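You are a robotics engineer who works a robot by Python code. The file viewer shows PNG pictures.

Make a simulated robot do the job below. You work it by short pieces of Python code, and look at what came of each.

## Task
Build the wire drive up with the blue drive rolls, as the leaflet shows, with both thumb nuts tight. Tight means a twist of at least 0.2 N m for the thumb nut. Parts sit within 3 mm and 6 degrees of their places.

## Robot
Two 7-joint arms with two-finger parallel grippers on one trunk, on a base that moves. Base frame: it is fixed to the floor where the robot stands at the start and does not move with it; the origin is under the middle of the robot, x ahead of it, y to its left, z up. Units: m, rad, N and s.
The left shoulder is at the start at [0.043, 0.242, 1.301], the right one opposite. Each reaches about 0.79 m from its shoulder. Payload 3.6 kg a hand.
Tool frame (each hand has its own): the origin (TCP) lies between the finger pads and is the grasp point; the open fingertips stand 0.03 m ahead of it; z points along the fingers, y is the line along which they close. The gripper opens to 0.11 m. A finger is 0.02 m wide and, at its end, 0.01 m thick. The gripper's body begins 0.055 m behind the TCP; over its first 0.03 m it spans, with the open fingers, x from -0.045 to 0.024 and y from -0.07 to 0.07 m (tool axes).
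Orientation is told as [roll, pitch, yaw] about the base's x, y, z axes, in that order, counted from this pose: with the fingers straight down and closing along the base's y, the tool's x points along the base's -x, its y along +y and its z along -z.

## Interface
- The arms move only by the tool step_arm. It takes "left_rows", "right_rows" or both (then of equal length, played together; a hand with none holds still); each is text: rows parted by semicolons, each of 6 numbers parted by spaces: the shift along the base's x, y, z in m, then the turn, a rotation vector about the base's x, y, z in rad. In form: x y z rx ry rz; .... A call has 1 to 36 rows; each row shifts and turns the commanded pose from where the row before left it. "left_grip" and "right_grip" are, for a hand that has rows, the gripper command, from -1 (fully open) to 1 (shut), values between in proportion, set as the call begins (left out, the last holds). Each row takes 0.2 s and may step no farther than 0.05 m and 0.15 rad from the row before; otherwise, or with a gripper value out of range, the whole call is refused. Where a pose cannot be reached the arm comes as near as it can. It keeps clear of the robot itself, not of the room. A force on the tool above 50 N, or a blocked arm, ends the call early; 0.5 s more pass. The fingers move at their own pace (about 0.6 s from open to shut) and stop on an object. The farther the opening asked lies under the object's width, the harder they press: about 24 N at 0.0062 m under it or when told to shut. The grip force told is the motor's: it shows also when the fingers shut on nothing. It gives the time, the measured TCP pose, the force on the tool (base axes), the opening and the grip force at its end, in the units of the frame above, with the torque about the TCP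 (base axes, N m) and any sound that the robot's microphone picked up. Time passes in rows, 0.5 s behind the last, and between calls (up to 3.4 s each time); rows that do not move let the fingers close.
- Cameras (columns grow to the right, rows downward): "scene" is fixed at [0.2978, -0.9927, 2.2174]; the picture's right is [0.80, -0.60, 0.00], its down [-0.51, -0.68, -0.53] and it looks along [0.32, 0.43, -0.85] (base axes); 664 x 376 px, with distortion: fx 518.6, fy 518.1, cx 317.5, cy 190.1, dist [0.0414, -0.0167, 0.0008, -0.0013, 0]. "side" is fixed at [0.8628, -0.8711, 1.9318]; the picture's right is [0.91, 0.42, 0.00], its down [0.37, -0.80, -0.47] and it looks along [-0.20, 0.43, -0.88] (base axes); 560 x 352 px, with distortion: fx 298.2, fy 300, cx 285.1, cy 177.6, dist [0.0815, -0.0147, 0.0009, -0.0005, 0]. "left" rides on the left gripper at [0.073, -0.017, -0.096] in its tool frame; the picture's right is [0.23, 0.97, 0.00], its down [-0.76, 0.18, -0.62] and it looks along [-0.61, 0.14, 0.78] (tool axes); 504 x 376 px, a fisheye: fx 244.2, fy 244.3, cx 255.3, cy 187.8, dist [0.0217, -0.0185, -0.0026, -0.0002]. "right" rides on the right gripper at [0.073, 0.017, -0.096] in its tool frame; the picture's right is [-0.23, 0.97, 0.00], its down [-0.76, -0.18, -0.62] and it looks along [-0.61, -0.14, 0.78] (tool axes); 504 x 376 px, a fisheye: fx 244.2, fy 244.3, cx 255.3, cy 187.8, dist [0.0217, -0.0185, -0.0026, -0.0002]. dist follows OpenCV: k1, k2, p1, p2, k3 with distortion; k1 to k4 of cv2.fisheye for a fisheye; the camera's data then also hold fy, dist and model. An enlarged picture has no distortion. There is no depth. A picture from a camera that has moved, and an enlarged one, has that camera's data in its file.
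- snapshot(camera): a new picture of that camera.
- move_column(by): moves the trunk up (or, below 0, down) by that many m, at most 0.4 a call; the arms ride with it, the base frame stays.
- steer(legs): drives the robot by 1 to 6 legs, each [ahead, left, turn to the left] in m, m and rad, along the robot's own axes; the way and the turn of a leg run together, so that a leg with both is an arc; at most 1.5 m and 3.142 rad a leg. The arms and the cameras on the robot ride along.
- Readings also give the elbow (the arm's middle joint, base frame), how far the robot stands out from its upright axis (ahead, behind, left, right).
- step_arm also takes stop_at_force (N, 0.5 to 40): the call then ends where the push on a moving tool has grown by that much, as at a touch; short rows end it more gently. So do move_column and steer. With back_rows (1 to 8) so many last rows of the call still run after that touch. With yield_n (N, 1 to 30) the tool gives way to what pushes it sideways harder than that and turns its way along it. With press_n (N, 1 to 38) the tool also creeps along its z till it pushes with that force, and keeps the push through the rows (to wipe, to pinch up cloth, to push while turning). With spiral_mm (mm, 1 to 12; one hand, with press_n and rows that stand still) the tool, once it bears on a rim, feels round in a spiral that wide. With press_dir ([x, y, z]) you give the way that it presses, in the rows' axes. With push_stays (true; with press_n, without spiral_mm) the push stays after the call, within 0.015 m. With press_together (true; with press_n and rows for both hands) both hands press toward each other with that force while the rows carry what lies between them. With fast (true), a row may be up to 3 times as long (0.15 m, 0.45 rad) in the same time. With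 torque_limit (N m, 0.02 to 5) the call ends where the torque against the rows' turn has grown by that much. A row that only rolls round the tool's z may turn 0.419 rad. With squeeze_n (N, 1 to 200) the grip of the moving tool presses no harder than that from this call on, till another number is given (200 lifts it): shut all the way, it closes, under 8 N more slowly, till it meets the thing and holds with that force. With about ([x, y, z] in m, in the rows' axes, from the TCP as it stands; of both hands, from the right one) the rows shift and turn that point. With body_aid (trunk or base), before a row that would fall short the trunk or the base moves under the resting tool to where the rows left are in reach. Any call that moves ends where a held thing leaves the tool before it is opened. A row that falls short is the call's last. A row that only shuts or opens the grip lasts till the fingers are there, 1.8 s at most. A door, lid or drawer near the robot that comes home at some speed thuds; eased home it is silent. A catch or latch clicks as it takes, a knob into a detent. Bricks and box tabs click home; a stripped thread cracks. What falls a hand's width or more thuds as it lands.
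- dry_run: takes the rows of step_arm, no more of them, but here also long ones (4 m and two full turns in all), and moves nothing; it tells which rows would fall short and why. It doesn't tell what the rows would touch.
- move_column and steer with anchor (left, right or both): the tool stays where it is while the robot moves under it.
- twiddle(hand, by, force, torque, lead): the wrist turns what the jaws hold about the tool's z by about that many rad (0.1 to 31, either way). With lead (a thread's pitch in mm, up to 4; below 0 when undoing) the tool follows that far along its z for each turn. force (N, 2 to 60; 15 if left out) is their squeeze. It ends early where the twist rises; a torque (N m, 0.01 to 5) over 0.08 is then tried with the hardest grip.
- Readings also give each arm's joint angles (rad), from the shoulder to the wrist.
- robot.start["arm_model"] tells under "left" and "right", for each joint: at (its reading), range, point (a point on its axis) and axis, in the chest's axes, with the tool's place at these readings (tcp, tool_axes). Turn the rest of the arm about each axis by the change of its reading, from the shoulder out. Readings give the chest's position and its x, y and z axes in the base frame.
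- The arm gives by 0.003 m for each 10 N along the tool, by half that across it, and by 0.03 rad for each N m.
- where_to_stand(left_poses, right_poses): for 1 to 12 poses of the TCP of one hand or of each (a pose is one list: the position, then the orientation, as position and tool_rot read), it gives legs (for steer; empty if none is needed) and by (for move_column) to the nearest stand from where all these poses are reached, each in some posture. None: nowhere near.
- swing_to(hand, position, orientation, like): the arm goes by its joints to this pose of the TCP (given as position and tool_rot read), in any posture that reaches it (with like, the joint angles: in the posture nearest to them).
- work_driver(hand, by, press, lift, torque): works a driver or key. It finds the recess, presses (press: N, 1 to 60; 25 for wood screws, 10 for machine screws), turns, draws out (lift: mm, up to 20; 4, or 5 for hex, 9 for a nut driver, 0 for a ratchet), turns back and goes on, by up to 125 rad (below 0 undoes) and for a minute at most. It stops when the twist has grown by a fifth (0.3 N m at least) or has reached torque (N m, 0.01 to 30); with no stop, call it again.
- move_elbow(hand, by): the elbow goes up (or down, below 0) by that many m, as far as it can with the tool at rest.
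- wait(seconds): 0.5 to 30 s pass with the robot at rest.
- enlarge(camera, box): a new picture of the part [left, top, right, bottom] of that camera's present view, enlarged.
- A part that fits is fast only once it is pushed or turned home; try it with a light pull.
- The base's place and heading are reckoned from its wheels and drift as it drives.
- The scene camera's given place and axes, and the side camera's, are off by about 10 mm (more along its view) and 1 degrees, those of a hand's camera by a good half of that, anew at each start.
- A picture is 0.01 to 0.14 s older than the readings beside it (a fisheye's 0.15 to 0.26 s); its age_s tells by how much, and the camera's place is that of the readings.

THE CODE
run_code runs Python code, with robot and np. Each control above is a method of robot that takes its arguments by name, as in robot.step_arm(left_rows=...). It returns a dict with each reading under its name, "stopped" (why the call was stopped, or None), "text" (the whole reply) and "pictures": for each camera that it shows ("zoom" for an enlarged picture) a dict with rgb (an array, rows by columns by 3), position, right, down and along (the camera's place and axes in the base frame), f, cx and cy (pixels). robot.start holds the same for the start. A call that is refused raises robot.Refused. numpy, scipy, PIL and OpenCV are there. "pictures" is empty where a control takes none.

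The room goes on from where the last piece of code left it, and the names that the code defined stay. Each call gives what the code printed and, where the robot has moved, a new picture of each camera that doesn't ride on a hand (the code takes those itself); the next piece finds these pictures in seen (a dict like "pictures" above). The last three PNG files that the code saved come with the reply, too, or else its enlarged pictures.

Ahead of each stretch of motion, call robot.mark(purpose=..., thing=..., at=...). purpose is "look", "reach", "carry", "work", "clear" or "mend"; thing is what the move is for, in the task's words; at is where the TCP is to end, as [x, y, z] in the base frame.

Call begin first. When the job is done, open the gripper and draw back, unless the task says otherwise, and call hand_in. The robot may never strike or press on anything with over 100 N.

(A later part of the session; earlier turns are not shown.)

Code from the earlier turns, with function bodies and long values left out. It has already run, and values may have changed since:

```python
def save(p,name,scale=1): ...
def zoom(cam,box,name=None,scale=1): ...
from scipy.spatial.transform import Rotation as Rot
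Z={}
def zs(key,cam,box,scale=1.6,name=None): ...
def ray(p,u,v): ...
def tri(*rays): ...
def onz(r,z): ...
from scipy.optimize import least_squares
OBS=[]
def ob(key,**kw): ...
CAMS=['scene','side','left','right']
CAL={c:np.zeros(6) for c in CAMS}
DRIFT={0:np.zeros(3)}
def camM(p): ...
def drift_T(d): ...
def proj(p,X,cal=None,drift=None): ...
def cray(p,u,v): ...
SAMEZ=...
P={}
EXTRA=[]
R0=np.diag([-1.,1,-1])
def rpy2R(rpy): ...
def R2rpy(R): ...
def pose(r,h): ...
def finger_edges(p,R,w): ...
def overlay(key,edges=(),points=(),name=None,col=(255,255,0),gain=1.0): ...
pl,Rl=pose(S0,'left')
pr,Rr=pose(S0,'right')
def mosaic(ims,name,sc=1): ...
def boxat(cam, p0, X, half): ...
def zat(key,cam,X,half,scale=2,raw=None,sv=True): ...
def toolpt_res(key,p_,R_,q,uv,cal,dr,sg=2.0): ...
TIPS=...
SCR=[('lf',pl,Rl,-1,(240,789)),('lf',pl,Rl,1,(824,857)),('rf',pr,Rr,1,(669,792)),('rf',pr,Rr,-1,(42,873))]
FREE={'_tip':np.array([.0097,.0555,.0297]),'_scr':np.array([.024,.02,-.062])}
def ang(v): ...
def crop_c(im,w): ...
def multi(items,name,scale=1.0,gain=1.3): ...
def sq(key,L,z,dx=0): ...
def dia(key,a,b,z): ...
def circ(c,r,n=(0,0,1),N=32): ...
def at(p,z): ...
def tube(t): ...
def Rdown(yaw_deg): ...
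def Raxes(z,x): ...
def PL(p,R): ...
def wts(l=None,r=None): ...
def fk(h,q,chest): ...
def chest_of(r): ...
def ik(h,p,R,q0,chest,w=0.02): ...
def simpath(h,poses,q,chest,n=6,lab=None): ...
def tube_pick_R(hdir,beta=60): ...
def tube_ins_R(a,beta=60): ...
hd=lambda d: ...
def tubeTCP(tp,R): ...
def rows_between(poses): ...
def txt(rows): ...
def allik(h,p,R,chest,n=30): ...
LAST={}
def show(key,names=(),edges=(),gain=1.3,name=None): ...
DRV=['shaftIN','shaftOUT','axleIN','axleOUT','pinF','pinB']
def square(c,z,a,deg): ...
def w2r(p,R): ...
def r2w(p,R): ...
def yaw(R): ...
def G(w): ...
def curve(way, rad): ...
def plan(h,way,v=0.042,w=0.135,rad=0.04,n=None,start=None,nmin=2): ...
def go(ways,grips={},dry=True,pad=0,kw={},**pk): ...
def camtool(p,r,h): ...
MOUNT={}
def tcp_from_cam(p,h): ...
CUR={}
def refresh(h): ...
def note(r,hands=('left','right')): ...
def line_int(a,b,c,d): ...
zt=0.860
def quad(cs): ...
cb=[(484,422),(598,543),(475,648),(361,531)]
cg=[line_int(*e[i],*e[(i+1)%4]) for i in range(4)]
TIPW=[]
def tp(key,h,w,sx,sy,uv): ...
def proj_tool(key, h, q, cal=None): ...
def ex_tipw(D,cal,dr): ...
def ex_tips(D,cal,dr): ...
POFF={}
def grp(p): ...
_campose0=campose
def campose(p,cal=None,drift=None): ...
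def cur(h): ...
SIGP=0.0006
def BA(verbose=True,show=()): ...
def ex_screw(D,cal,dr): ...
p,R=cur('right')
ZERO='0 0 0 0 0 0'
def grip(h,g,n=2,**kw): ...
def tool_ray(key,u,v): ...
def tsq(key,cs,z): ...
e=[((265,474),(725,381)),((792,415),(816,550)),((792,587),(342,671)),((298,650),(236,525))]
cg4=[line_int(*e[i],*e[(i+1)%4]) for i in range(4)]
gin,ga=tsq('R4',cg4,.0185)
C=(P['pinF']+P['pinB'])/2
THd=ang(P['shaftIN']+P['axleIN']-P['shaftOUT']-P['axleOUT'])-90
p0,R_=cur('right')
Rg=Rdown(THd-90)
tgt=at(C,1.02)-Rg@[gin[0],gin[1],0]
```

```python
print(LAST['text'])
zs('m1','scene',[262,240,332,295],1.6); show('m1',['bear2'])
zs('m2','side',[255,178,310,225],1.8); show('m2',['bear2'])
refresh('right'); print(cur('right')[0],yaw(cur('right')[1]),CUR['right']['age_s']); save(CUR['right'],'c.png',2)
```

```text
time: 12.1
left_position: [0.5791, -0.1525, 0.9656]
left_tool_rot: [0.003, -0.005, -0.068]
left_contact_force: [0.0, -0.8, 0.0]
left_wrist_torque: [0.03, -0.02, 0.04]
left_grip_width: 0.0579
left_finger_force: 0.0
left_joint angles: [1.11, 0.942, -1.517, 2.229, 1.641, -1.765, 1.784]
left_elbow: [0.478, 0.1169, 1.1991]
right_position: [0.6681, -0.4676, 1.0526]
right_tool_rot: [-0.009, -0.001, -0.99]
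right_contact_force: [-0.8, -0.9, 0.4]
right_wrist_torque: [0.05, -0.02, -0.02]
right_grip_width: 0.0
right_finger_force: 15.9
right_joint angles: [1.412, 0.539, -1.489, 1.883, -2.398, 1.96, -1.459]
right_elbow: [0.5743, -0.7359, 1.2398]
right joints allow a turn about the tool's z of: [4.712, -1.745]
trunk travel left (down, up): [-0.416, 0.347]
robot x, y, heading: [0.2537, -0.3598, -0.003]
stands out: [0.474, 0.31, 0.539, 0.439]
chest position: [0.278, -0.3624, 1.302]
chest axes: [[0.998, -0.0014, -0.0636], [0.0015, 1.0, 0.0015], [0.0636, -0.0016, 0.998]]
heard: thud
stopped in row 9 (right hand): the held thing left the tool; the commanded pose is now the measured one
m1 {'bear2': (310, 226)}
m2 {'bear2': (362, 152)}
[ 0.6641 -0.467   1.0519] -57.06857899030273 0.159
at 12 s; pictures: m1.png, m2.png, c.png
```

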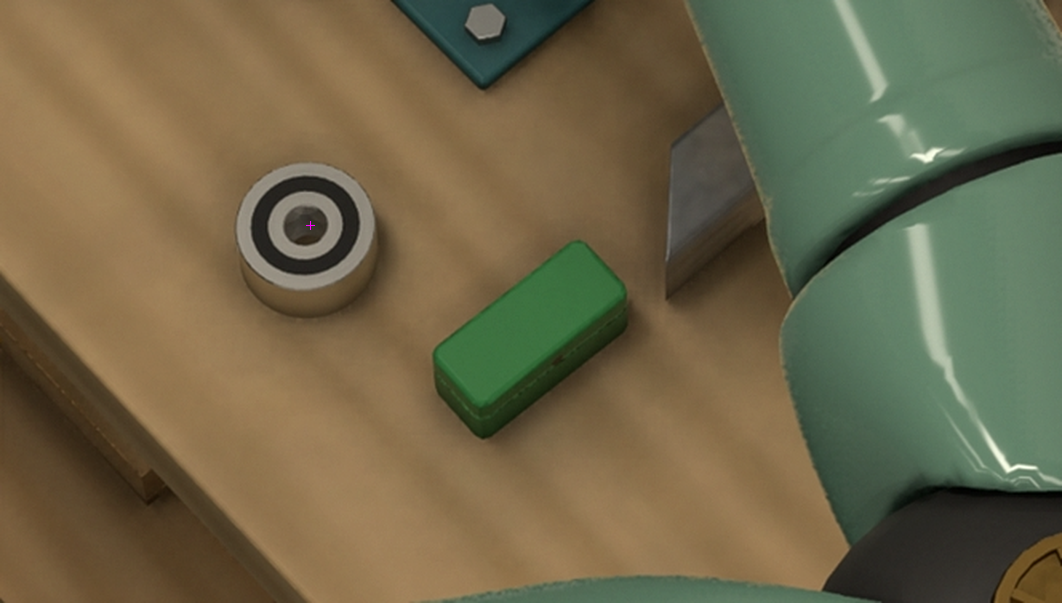

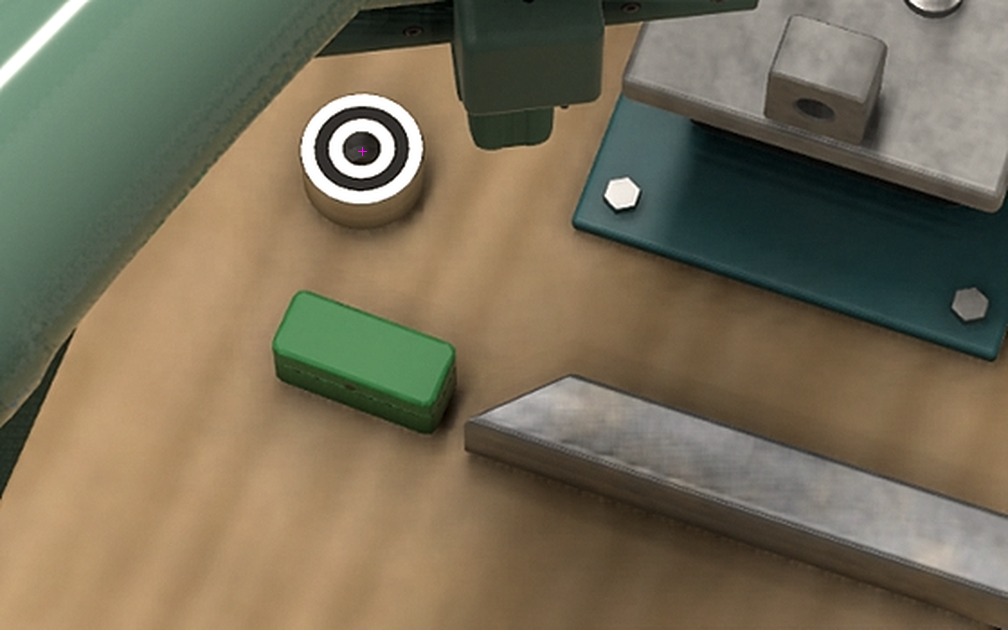

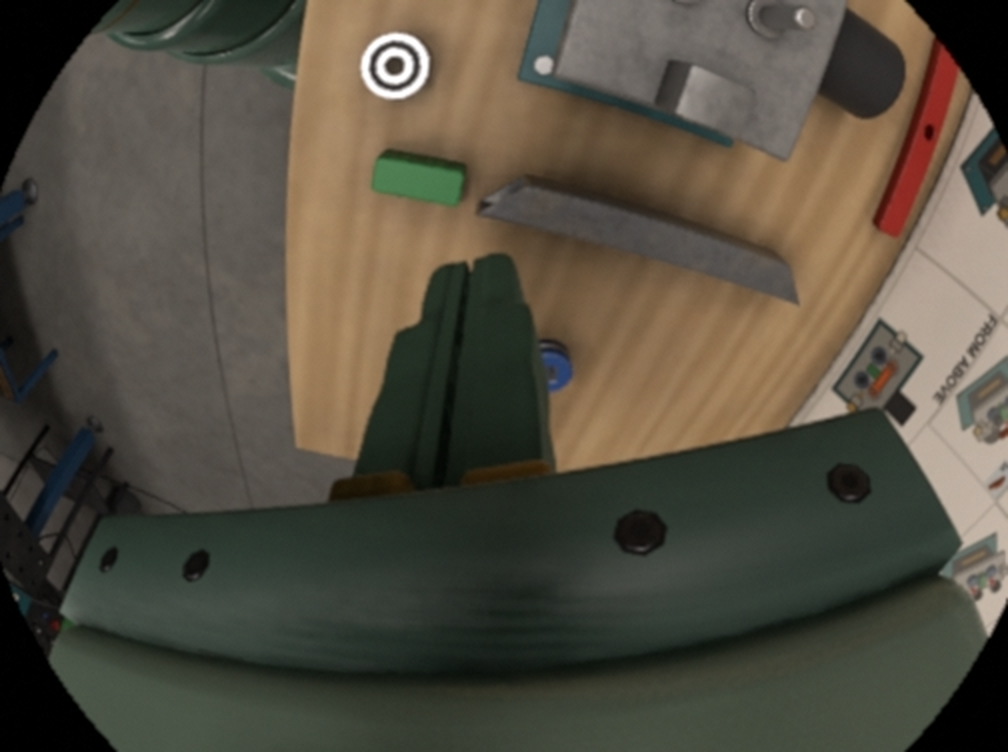

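```python
g_s=onz(cray(Z['m1'],530,322),.8795); print(g_s,onz(cray(Z['m2'],364,347),.8795))
zat('R6','right',g_s,40,2,sv=False); show('R6',['bear2'])
zat('m3','scene',g_s,12,1.6,sv=False); show('m3')
zat('R6b','right',(P['bear2']+P['boltOUTF'])/2,60,2,sv=False); show('R6b',['bear2','boltOUTF'])
```

```text
[ 0.628  -0.487   0.8795] [ 0.6275 -0.4867  0.8795]
R6 {'bear2': (369, -185)}
m3 {}
R6b {'bear2': (242, 443), 'boltOUTF': (816, 453)}
at 12 s; pictures: R6.png, m3.png, R6b.png
```

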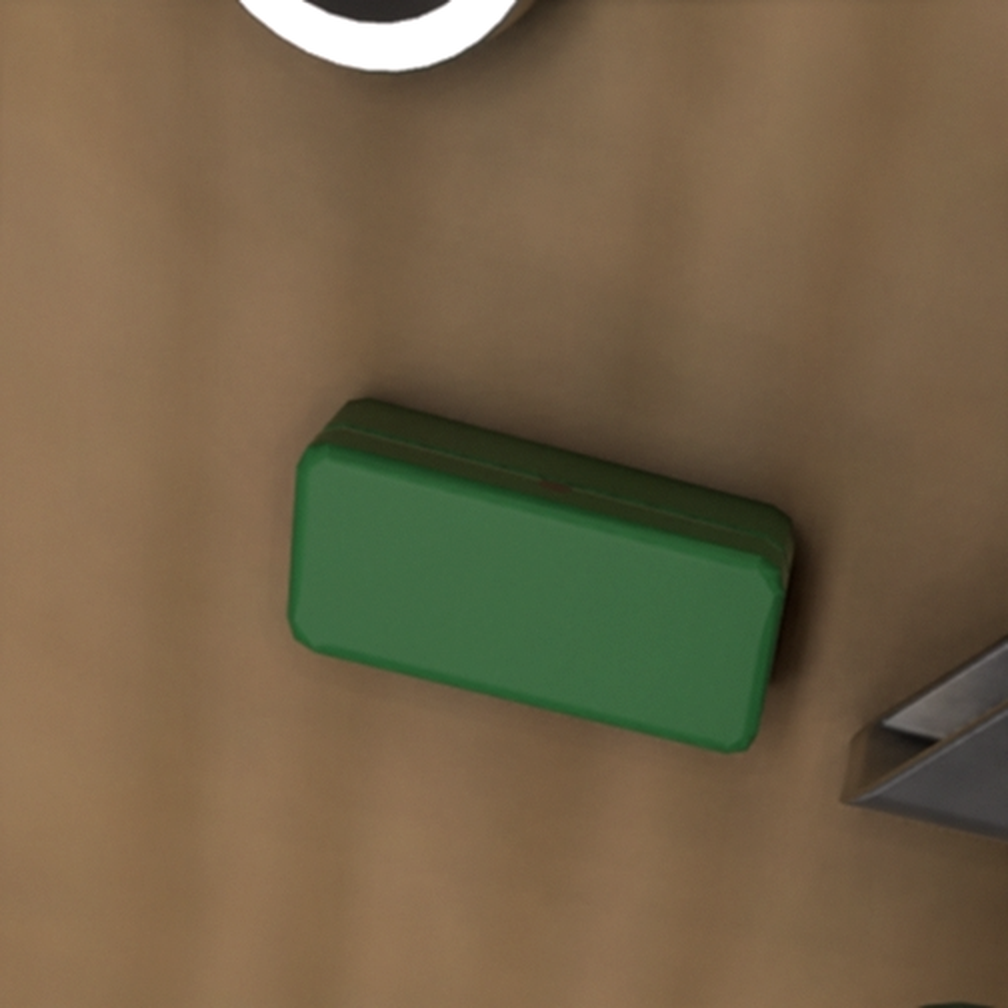

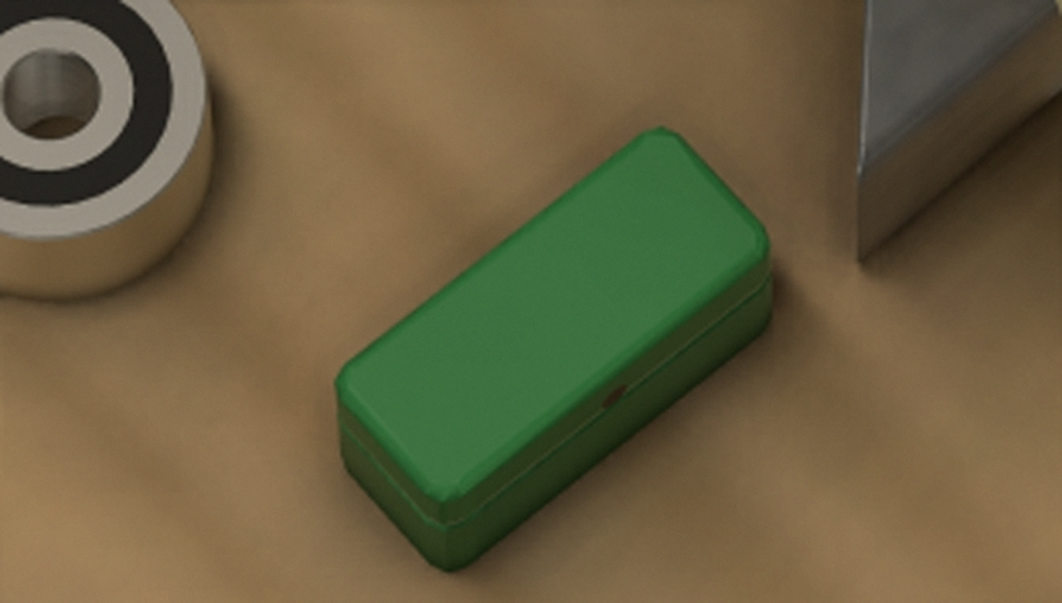

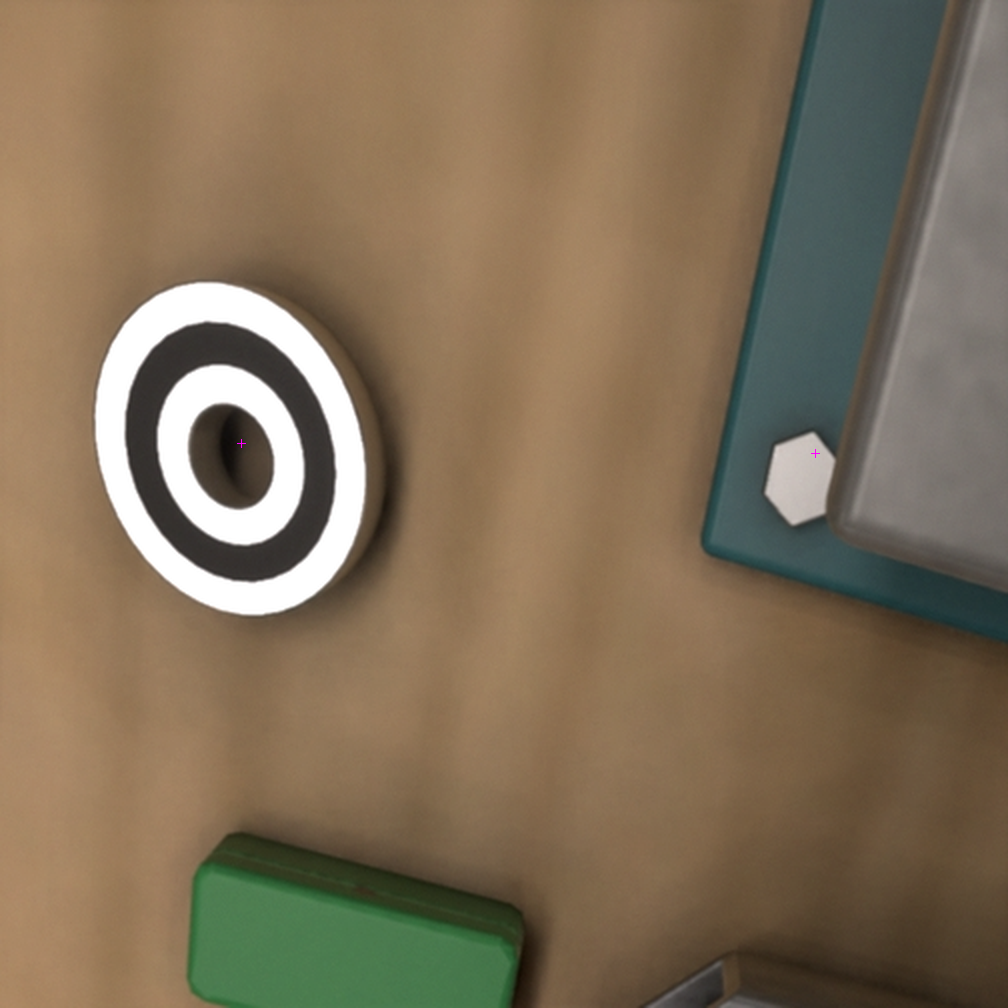

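```python
e=[((350,363),(640,134)),((682,137),(765,227)),((760,258),(465,492)),((422,492),(340,400))]
c1,a1=sq('m3',[line_int(*e[i],*e[(i+1)%4]) for i in range(4)],.8785)
e=[((335,446),(755,556)),((784,600),(757,735)),((722,753),(315,651)),((289,620),(297,470))]
c2,a2=sq('R6',[line_int(*e[i],*e[(i+1)%4]) for i in range(4)],.8785)
ob('m1',bear2b=(305,225)); ob('m2',bear2b=(362,148)); print(tri(cray(Z['m1'],305,225),cray(Z['m2'],362,148)),P['bear2'])
a=(a1+a2)/2; gp=at(c1,zt+.0325)
robot.mark(purpose='mend',thing='green wire guide',at=[float(v) for v in w2r(gp,R0)[0]])
go({'right':[(at(gp,.965),Rdown(a)),(at(gp,.925),Rdown(a))]},{'right':G(.040)},rad=.02)
zat('R7','right',at(c1,.879),70,2,sv=False); show('R7',[],finger_edges(*cur('right'),LAST['right_grip_width']))
```

```text
m3 [ 0.6281 -0.4868  0.8785] ang 4.3 [np.float64(-86.0), np.float64(-175.6), np.float64(93.9), np.float64(4.5)] [np.float64(20.7), np.float64(50.3), np.float64(20.6), np.float64(50.2)]
R6 [ 0.6271 -0.4914  0.8785] ang 5.51 [np.float64(-85.4), np.float64(-174.4), np.float64(95.8), np.float64(5.7)] [np.float64(21.0), np.float64(50.1), np.float64(20.9), np.float64(50.5)]
(array([ 0.5979, -0.4298,  0.8771]), [6.267399412944375e-05, 6.26739941293297e-05]) [ 0.5987 -0.431   0.8777]
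t 14.7 stopped: None
  right [0.6333, -0.4857, 0.9253] [-0.005, 0.001, 0.091] [0.1, 0.6, 0.8] [-0.04, -0.02, 0.02] 0.0402 0.0 [1.292, 0.581, -1.777, 1.88, -2.435, 1.55, -2.304]
  + right joints allow a turn about the tool's z of [5.585, -1.047]
   right rows 11 err mm [0.9 0.5 0.4] deg [-0.27  0.04  0.01]
R7 {}
at 15 s; pictures: scene, side, R7.png
```

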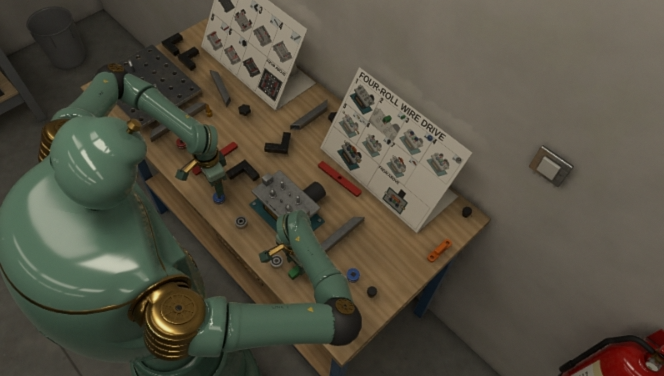

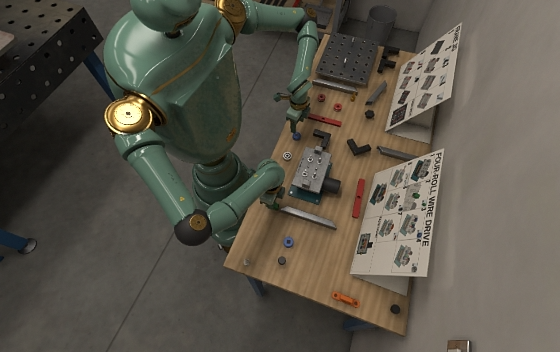

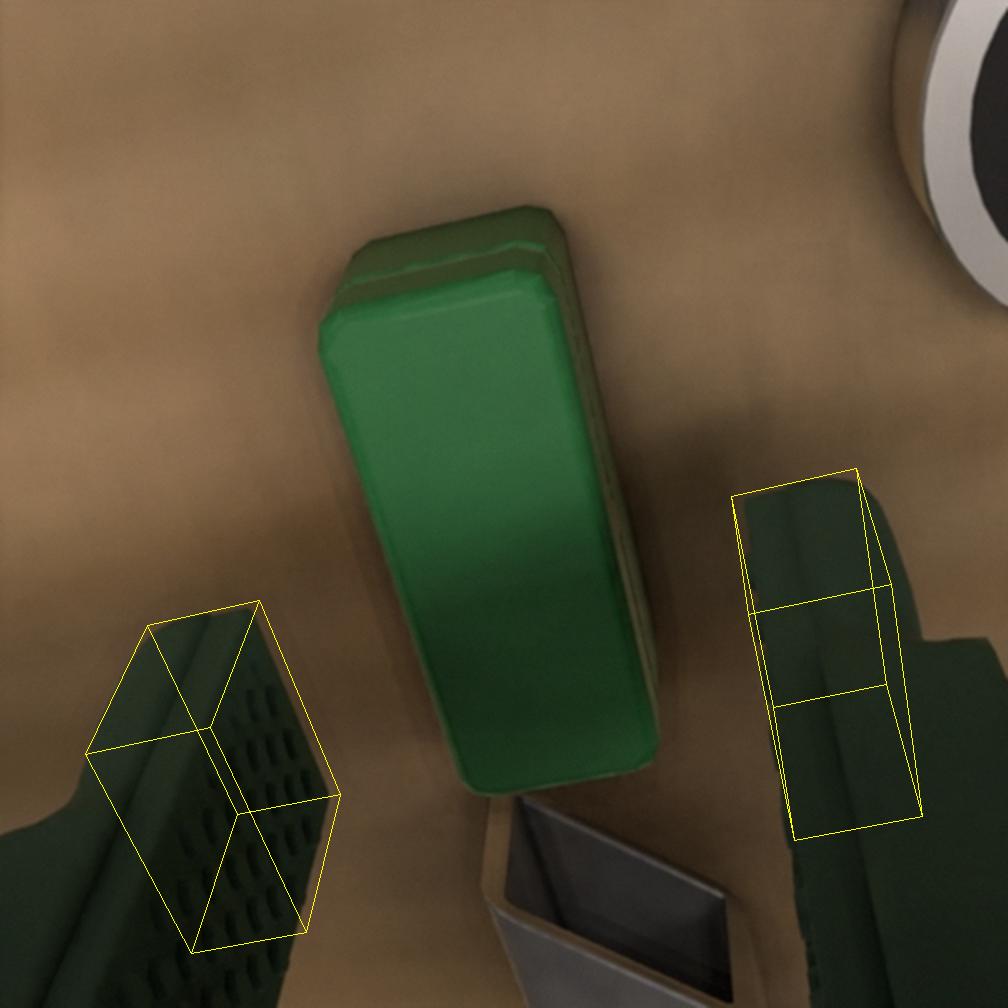

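```python
e=[((340,311),(510,270)),((560,305),(659,740)),((645,768),(485,795)),((461,775),(321,355))]
c3,a3=sq('R7',[line_int(*e[i],*e[(i+1)%4]) for i in range(4)],.8785)
tp('R7','right',.0402,1,-1,(247,606)); tp('R7','right',.0402,-1,-1,(327,796)); tp('R7','right',.0402,1,1,(743,500))
gp=at(c3,zt+.0325); a=(a3*2+a1)/3
go({'right':[(gp,Rdown(a))]},v=.015)
grip('right',1,1)
zat('R8','right',at(c3,.879),75,2,sv=False); show('R8',[])
```

```text
R7 [ 0.6282 -0.4888  0.8785] ang 3.82 [np.float64(3.6), np.float64(-86.8), np.float64(-176.1), np.float64(94.7)] [np.float64(50.8), np.float64(20.9), np.float64(50.2), np.float64(21.2)]
t 15.8 stopped: None
  right [0.6333, -0.4892, 0.8927] [0.0, -0.004, 0.076] [-0.5, -1.1, 0.4] [0.01, -0.03, 0.03] 0.0402 0.0 [1.22, 0.578, -1.777, 1.827, -2.478, 1.496, -2.29]
  + right joints allow a turn about the tool's z of [5.585, -1.047]
   right rows 4 err mm [0.7 1.7 1. ] deg [ 0.12 -0.27 -0.  ]
t 16.6 stopped: None
  right [0.6328, -0.4896, 0.8944] [0.002, -0.004, 0.076] [-0.4, -0.1, 1.0] [0.0, 0.01, 0.0] 0.0202 23.9 [1.22, 0.578, -1.777, 1.829, -2.478, 1.496, -2.29]
  + left_mean force [-0.09, 0.03, -0.07]
  + right_mean force [0.01, 0.09, 0.33]
  + right joints allow a turn about the tool's z of [5.585, -1.047]
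R8 {}
at 17 s; pictures: scene, side, R8.png
```

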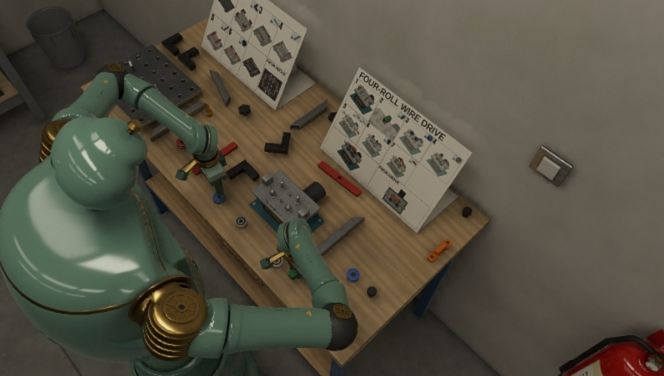

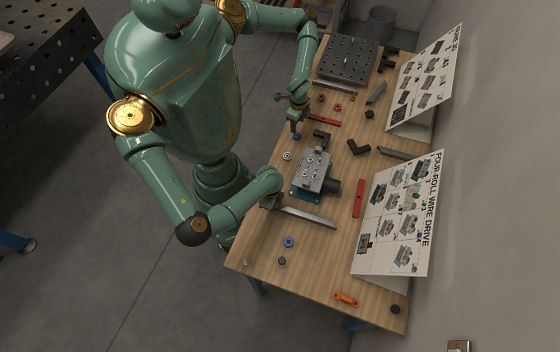

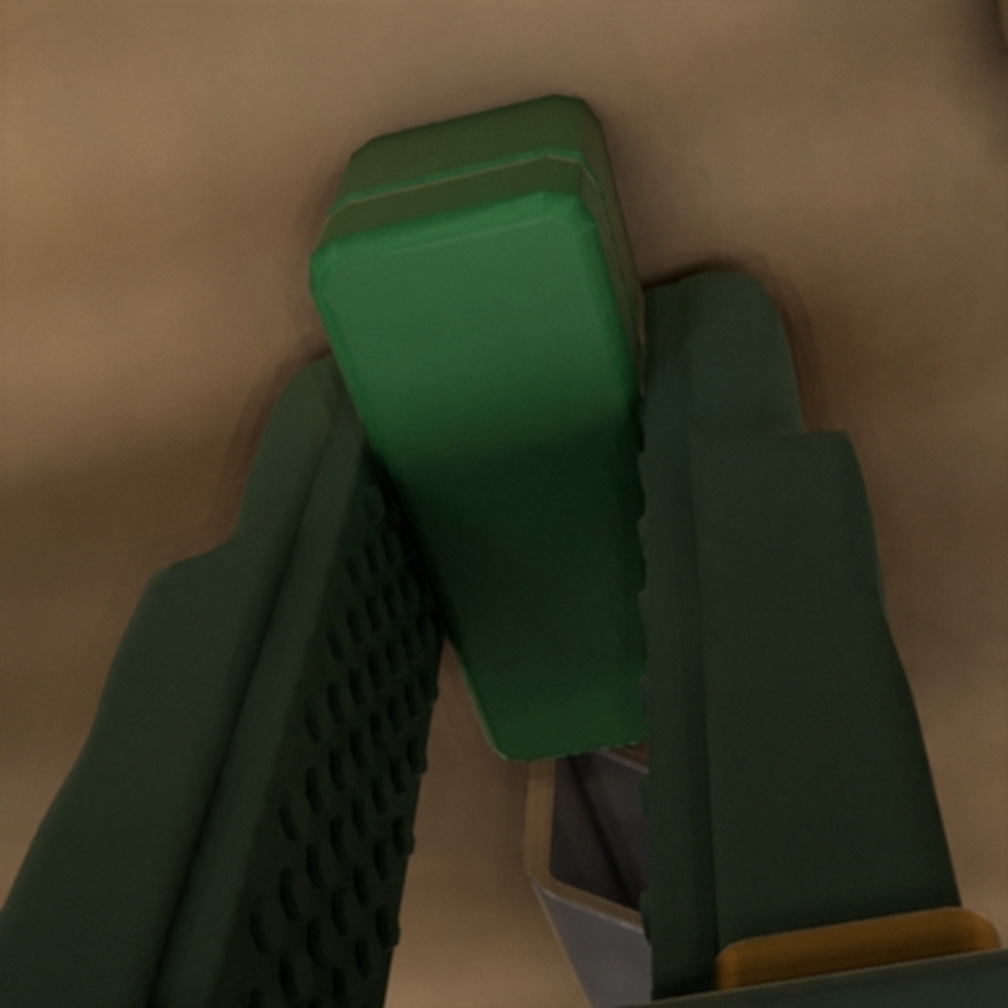

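```python
e=[((335,240),(535,194)),((594,225),(638,420)),((640,744),(515,761)),((492,745),(312,290))]
e=[((335,240),(535,194)),((594,225),(637,410)),((640,744),(515,761)),((492,745),(312,290))]
cg8=[line_int(*e[i],*e[(i+1)%4]) for i in range(4)]
gin,ga=tsq('R8',cg8,.015)
print([onz(tool_ray('R8',*a),.0335) for a in((372,139),(550,96))],[onz(tool_ray('R8',*a),.015) for a in((335,240),(535,194),(640,744),(515,761))])
p0,R_=cur('right'); Rg=Rdown(THd)
tgt=at(C,1.018)-Rg@[gin[0],0,0]
robot.mark(purpose='carry',thing='green wire guide',at=[float(v) for v in w2r(at(tgt,.979),R0)[0]])
go({'right':[(at(p0,1.04),R_),(at(tgt,1.045),Rg),(tgt,Rg)]},v=.03,rad=.06)
zat('R9','right',at(C,.968),90,2,sv=False); show('R9',DRV)
```

```text
in tool [-0.0007 -0.0007  0.015 ] 1.0 [np.float64(52.1), np.float64(20.0), np.float64(51.1), np.float64(21.3)]
[array([ 0.0258, -0.0077,  0.0335]), array([0.0258, 0.0072, 0.0335])] [array([ 0.0251, -0.0081,  0.015 ]), array([0.0251, 0.0067, 0.015 ]), array([-0.0267,  0.0022,  0.015 ]), array([-0.0261, -0.0095,  0.015 ])]
t 19.9 stopped: None
  right [0.7177, -0.3142, 1.0192] [-0.002, -0.001, 0.119] [0.0, -0.5, -1.0] [0.01, -0.01, -0.03] 0.0202 23.8 [1.487, 0.016, -1.669, 1.278, -2.215, 1.723, -2.512]
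  + right joints allow a turn about the tool's z of [5.76, -0.524]
   right rows 14 err mm [1.5 1.3 0.4] deg [0.01 0.   0.3 ]
R9 {'shaftIN': (779, 397), 'shaftOUT': (206, 529), 'axleIN': (815, 684), 'axleOUT': (322, 781), 'pinF': (503, 424), 'pinB': (563, 640)}
at 20 s; pictures: scene, side, R9.png
```

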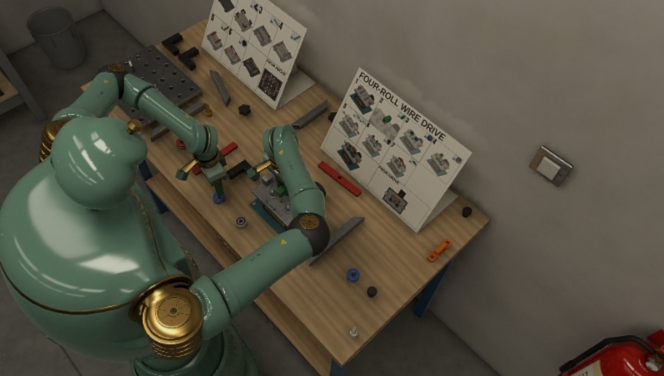

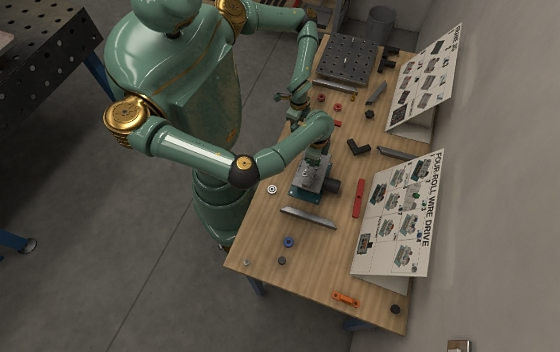

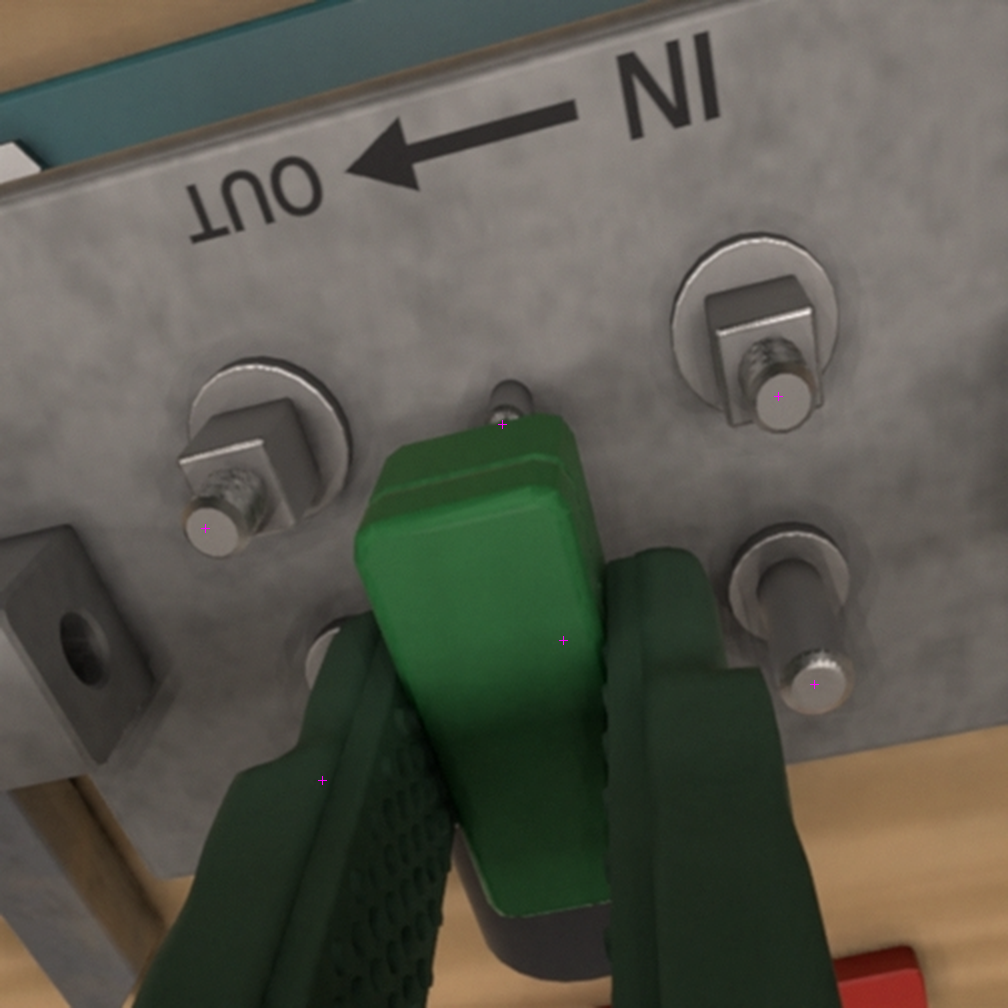

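```python
ob('R9',shaftIN=(783,401),shaftOUT=(212,531),axleIN=(819,684),colIN=(755,325),colaIN=(789,585))
BA(3,show=DRV+['colIN','colaIN','holeINin'])
print([onz(tool_ray('R9',*a),.033) for a in((400,449),(532,415))],[onz(tool_ray('R9',*a),.0145) for a in((385,523),(528,485),(605,903),(510,916))])
p,R=cur('right'); C=(P['pinF']+P['pinB'])/2; THd=ang(P['shaftIN']+P['axleIN']-P['shaftOUT']-P['axleOUT'])-90
print(p,yaw(R),C,THd,'C in tool',(C-p)@R)
```

```text
cost 69.1 452 drift [array([-0.0037,  0.0013, -0.0044])]
scene [-0.0007 -0.0088  0.0051  0.0054  0.013  -0.0063] [0.002  0.0022 0.0019 0.0015 0.0014 0.0012]
side [-0.0008  0.0019 -0.0083 -0.0028  0.0001 -0.0105] [0.0021 0.0018 0.0017 0.0015 0.0019 0.0014]
left [-0.0011 -0.0002  0.0044  0.0032  0.0074  0.0048] [0.0002 0.0004 0.0006 0.0017 0.0011 0.001 ]
right [ 0.0082  0.0028  0.0125 -0.0081  0.0026  0.0031] [0.0002 0.0004 0.0006 0.0015 0.0015 0.0011]
axleIN [ 0.7288 -0.2771  0.9776] [0.8 0.7 0.9]
axleOUT [ 0.7364 -0.345   0.9776] [0.8 0.8 0.9]
colIN [ 0.6919 -0.2808  0.9474] [0.8 0.7 1. ]
colaIN [ 0.729  -0.277   0.9486] [0.8 0.8 1. ]
holeINin [ 0.7067 -0.2449  0.9594] [0.8 1.1 1.5]
pinB [ 0.7302 -0.3111  0.9559] [0.8 0.7 0.9]
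pinF [ 0.6982 -0.3146  0.9559] [0.8 0.7 0.9]
shaftIN [ 0.692  -0.2812  0.9774] [0.8 0.7 0.9]
shaftOUT [ 0.6994 -0.3489  0.9774] [0.8 0.8 0.9]
[array([ 0.0257, -0.0078,  0.033 ]), array([0.0259, 0.0068, 0.033 ])] [array([ 0.025 , -0.0068,  0.0145]), array([0.0255, 0.0072, 0.0145]), array([-0.026 ,  0.0025,  0.0145]), array([-0.0254, -0.0093,  0.0145])]
[ 0.7145 -0.312   1.0187] 6.574480832428027 [ 0.7142 -0.3128  0.9559] 6.265933111998237 C in tool [ 0.0004 -0.0008  0.0627]
at 20 s; pictures: none, as the robot has not moved
```

```python
Rg=Rdown(THd); tgt=at(C,1.0)-Rg@[.0005,0,0]
go({'right':[(at(tgt,.996),Rg),(at(tgt,.9745),Rg)]},v=.006,rad=.005,kw=dict(stop_at_force=7))
print(cur('right')[0])
zat('R10','right',at(C,.96),90,2,sv=False); show('R10',DRV)
```

```text
t 22.7 stopped: stopped in row 10 (right hand): the force on the tool changed by as much as was asked; the commanded pose now lies on the row's line, as far along as the tool got
  right [0.7176, -0.3139, 0.9787] [0.001, -0.003, 0.111] [-0.9, -0.6, 1.9] [0.06, -0.02, -0.02] 0.0202 24.3 [1.414, -0.002, -1.7, 1.218, -2.236, 1.646, -2.492]
  + right joints allow a turn about the tool's z of [5.76, -0.524]
  + stopped in row 10 (right hand) the force on the tool changed by as much as was asked; the commanded pose now lies on the row's line, as far along as the tool got
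   right rows 10 err mm [ 0.4 -1.3  3.1] deg [-0.1  -0.16 -0.38]
[ 0.7151 -0.3141  0.9776]
R10 {'shaftIN': (874, 373), 'shaftOUT': (77, 549), 'axleIN': (910, 727), 'axleOUT': (253, 844), 'pinF': (485, 382), 'pinB': (568, 642)}
at 23 s; pictures: scene, side, R10.png
```

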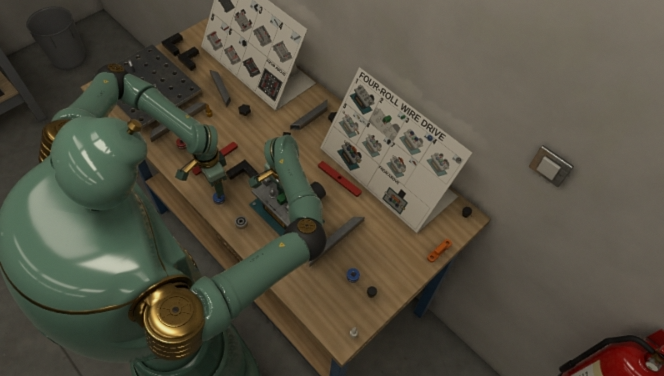

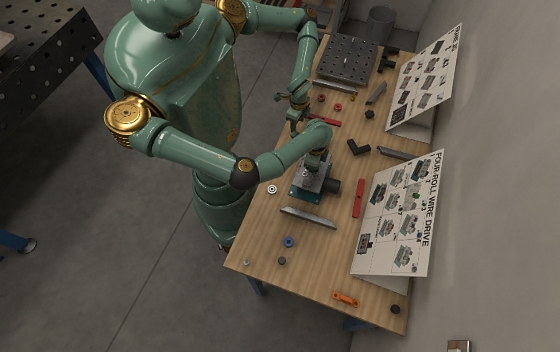

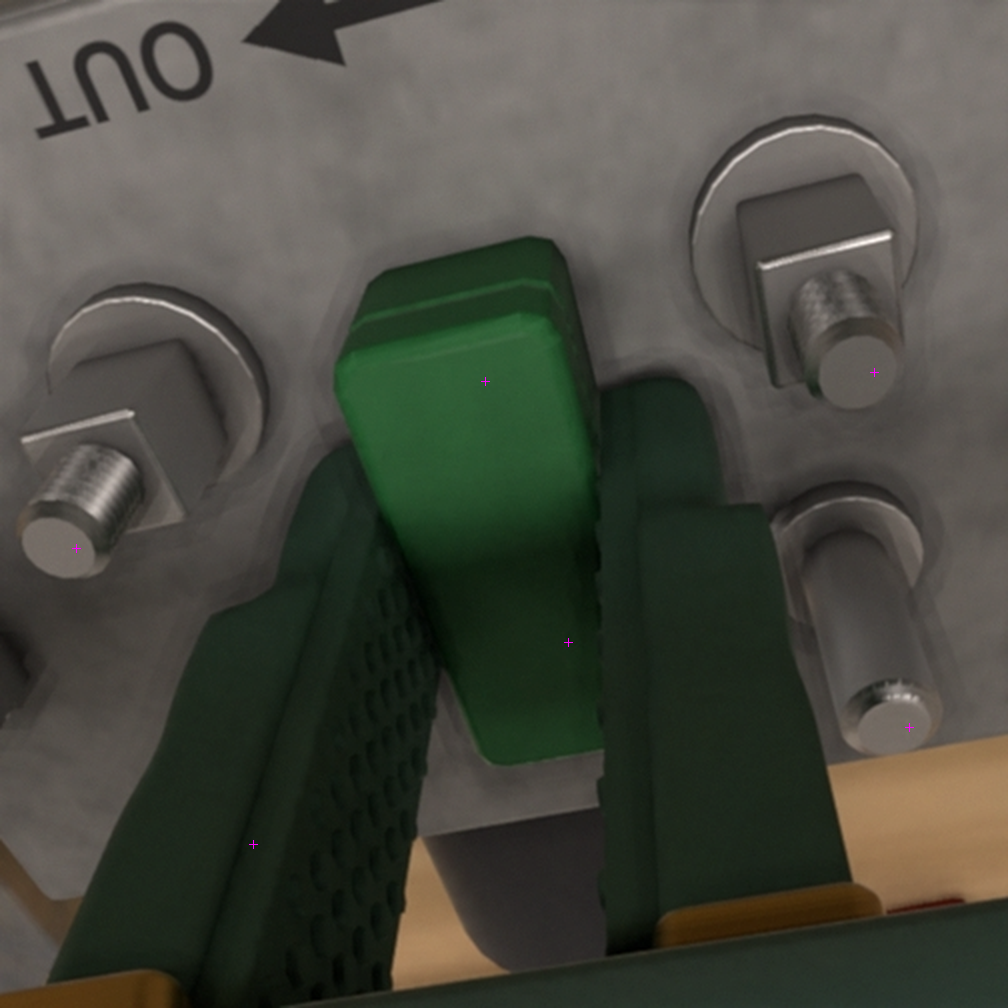

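```python
ob('R10',shaftIN=(857,371),shaftOUT=(59,547),axleIN=(893,727),colIN=(803,236))
robot.mark(purpose='work',thing='green wire guide',at=LAST['right_position'])
r=note(robot.step_arm(right_rows='; '.join([ZERO]*3),press_n=15),hands=['right']); print(cur('right')[0])
```

```text
t 23.4 stopped: None
  right [0.7176, -0.314, 0.9787] [0.003, -0.005, 0.111] [0.8, 0.8, 15.8] [-0.01, 0.07, 0.01] 0.0202 24.3 [1.412, -0.003, -1.7, 1.215, -2.234, 1.642, -2.496]
  + left_mean force [0.03, -0.21, 0.21]
  + right_mean force [0.82, 0.25, 9.72]
  + right joints allow a turn about the tool's z of [5.76, -0.524]
[ 0.715  -0.3142  0.9775]
at 23 s; pictures: scene, side
```

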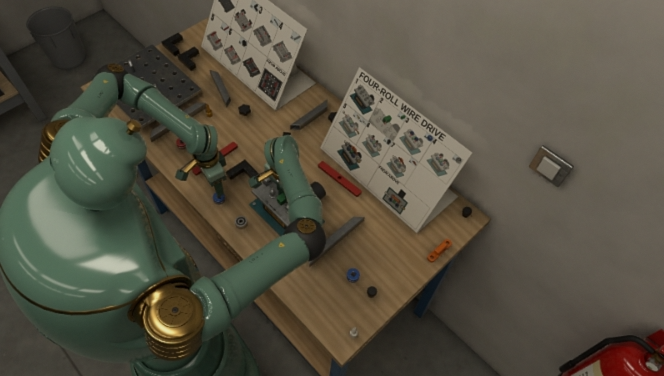

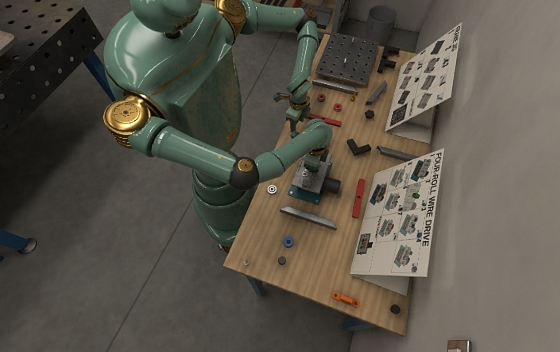

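```python
r=note(robot.step_arm(right_rows='0 0 0.001 0 0 0; 0 0 0.001 0 0 0; 0 0 0 0 0 0; 0 0 0 0 0 0'),hands=['right']); print(cur('right')[0])
zat('R11','right',at(C,.96),90,2,sv=False); show('R11',DRV)
```

```text
t 24.3 stopped: None
  right [0.7177, -0.3139, 0.9787] [0.003, -0.005, 0.111] [1.6, 0.7, 9.9] [0.02, 0.05, -0.01] 0.0202 24.0 [1.414, -0.002, -1.702, 1.216, -2.232, 1.642, -2.494]
  + left_mean force [-0.3, 0.03, -0.5]
  + right_mean force [0.93, 0.34, 10.03]
  + right joints allow a turn about the tool's z of [5.76, -0.524]
[ 0.7151 -0.3141  0.9775]
R11 {'shaftIN': (874, 373), 'shaftOUT': (76, 549), 'axleIN': (910, 727), 'axleOUT': (253, 845), 'pinF': (485, 382), 'pinB': (568, 642)}
at 24 s; pictures: scene, side, R11.png
```

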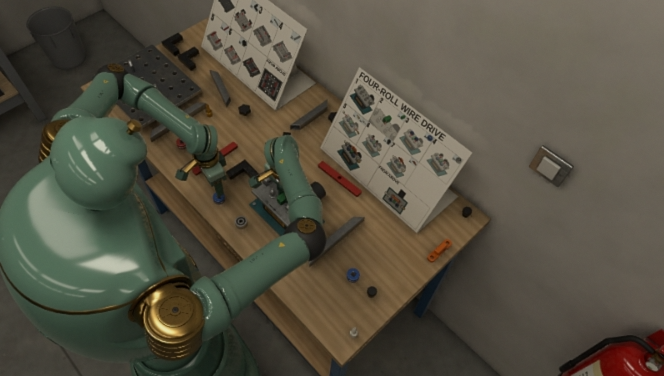

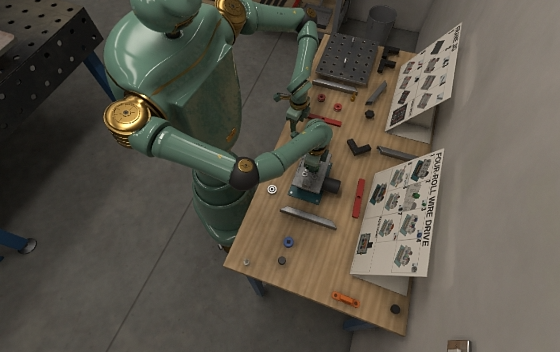

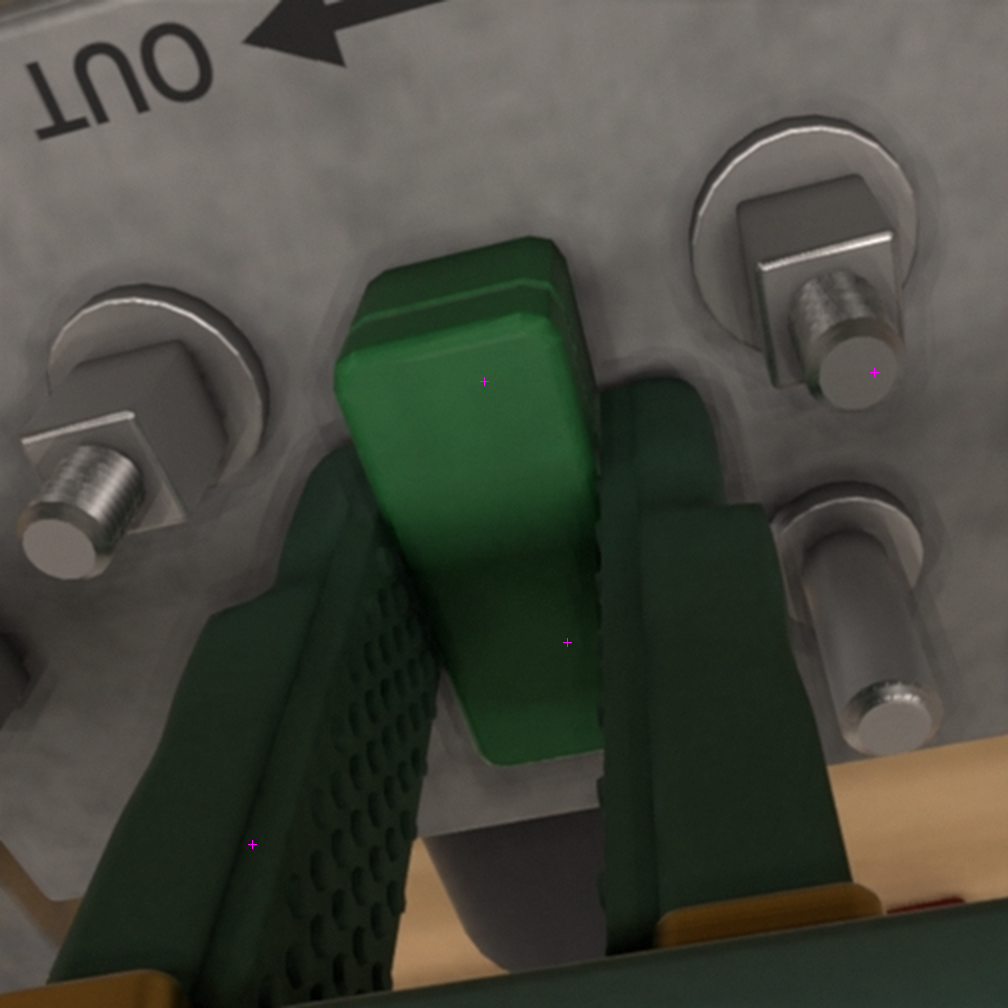

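```python
r=note(robot.step_arm(right_rows='0 0 0.0025 0 0 0; 0 0 0.002 0 0 0; 0 0 0 0 0 0; 0 0 0 0 0 0'),hands=['right']); print(cur('right')[0])
zat('R12','right',at(C,.96),90,2,sv=False); show('R12',DRV)
```

```text
t 25.2 stopped: None
  right [0.718, -0.3143, 0.9791] [0.0, -0.003, 0.111] [0.2, 1.0, -0.4] [0.02, 0.01, -0.02] 0.0202 24.1 [1.417, -0.002, -1.703, 1.218, -2.231, 1.644, -2.494]
  + left_mean force [0.07, -0.04, 0.12]
  + right_mean force [0.41, 0.12, 0.14]
  + right joints allow a turn about the tool's z of [5.76, -0.524]
[ 0.7155 -0.3145  0.978 ]
R12 {'shaftIN': (872, 372), 'shaftOUT': (75, 548), 'axleIN': (907, 728), 'axleOUT': (251, 844), 'pinF': (483, 382), 'pinB': (565, 643)}
at 25 s; pictures: scene, side, R12.png
```

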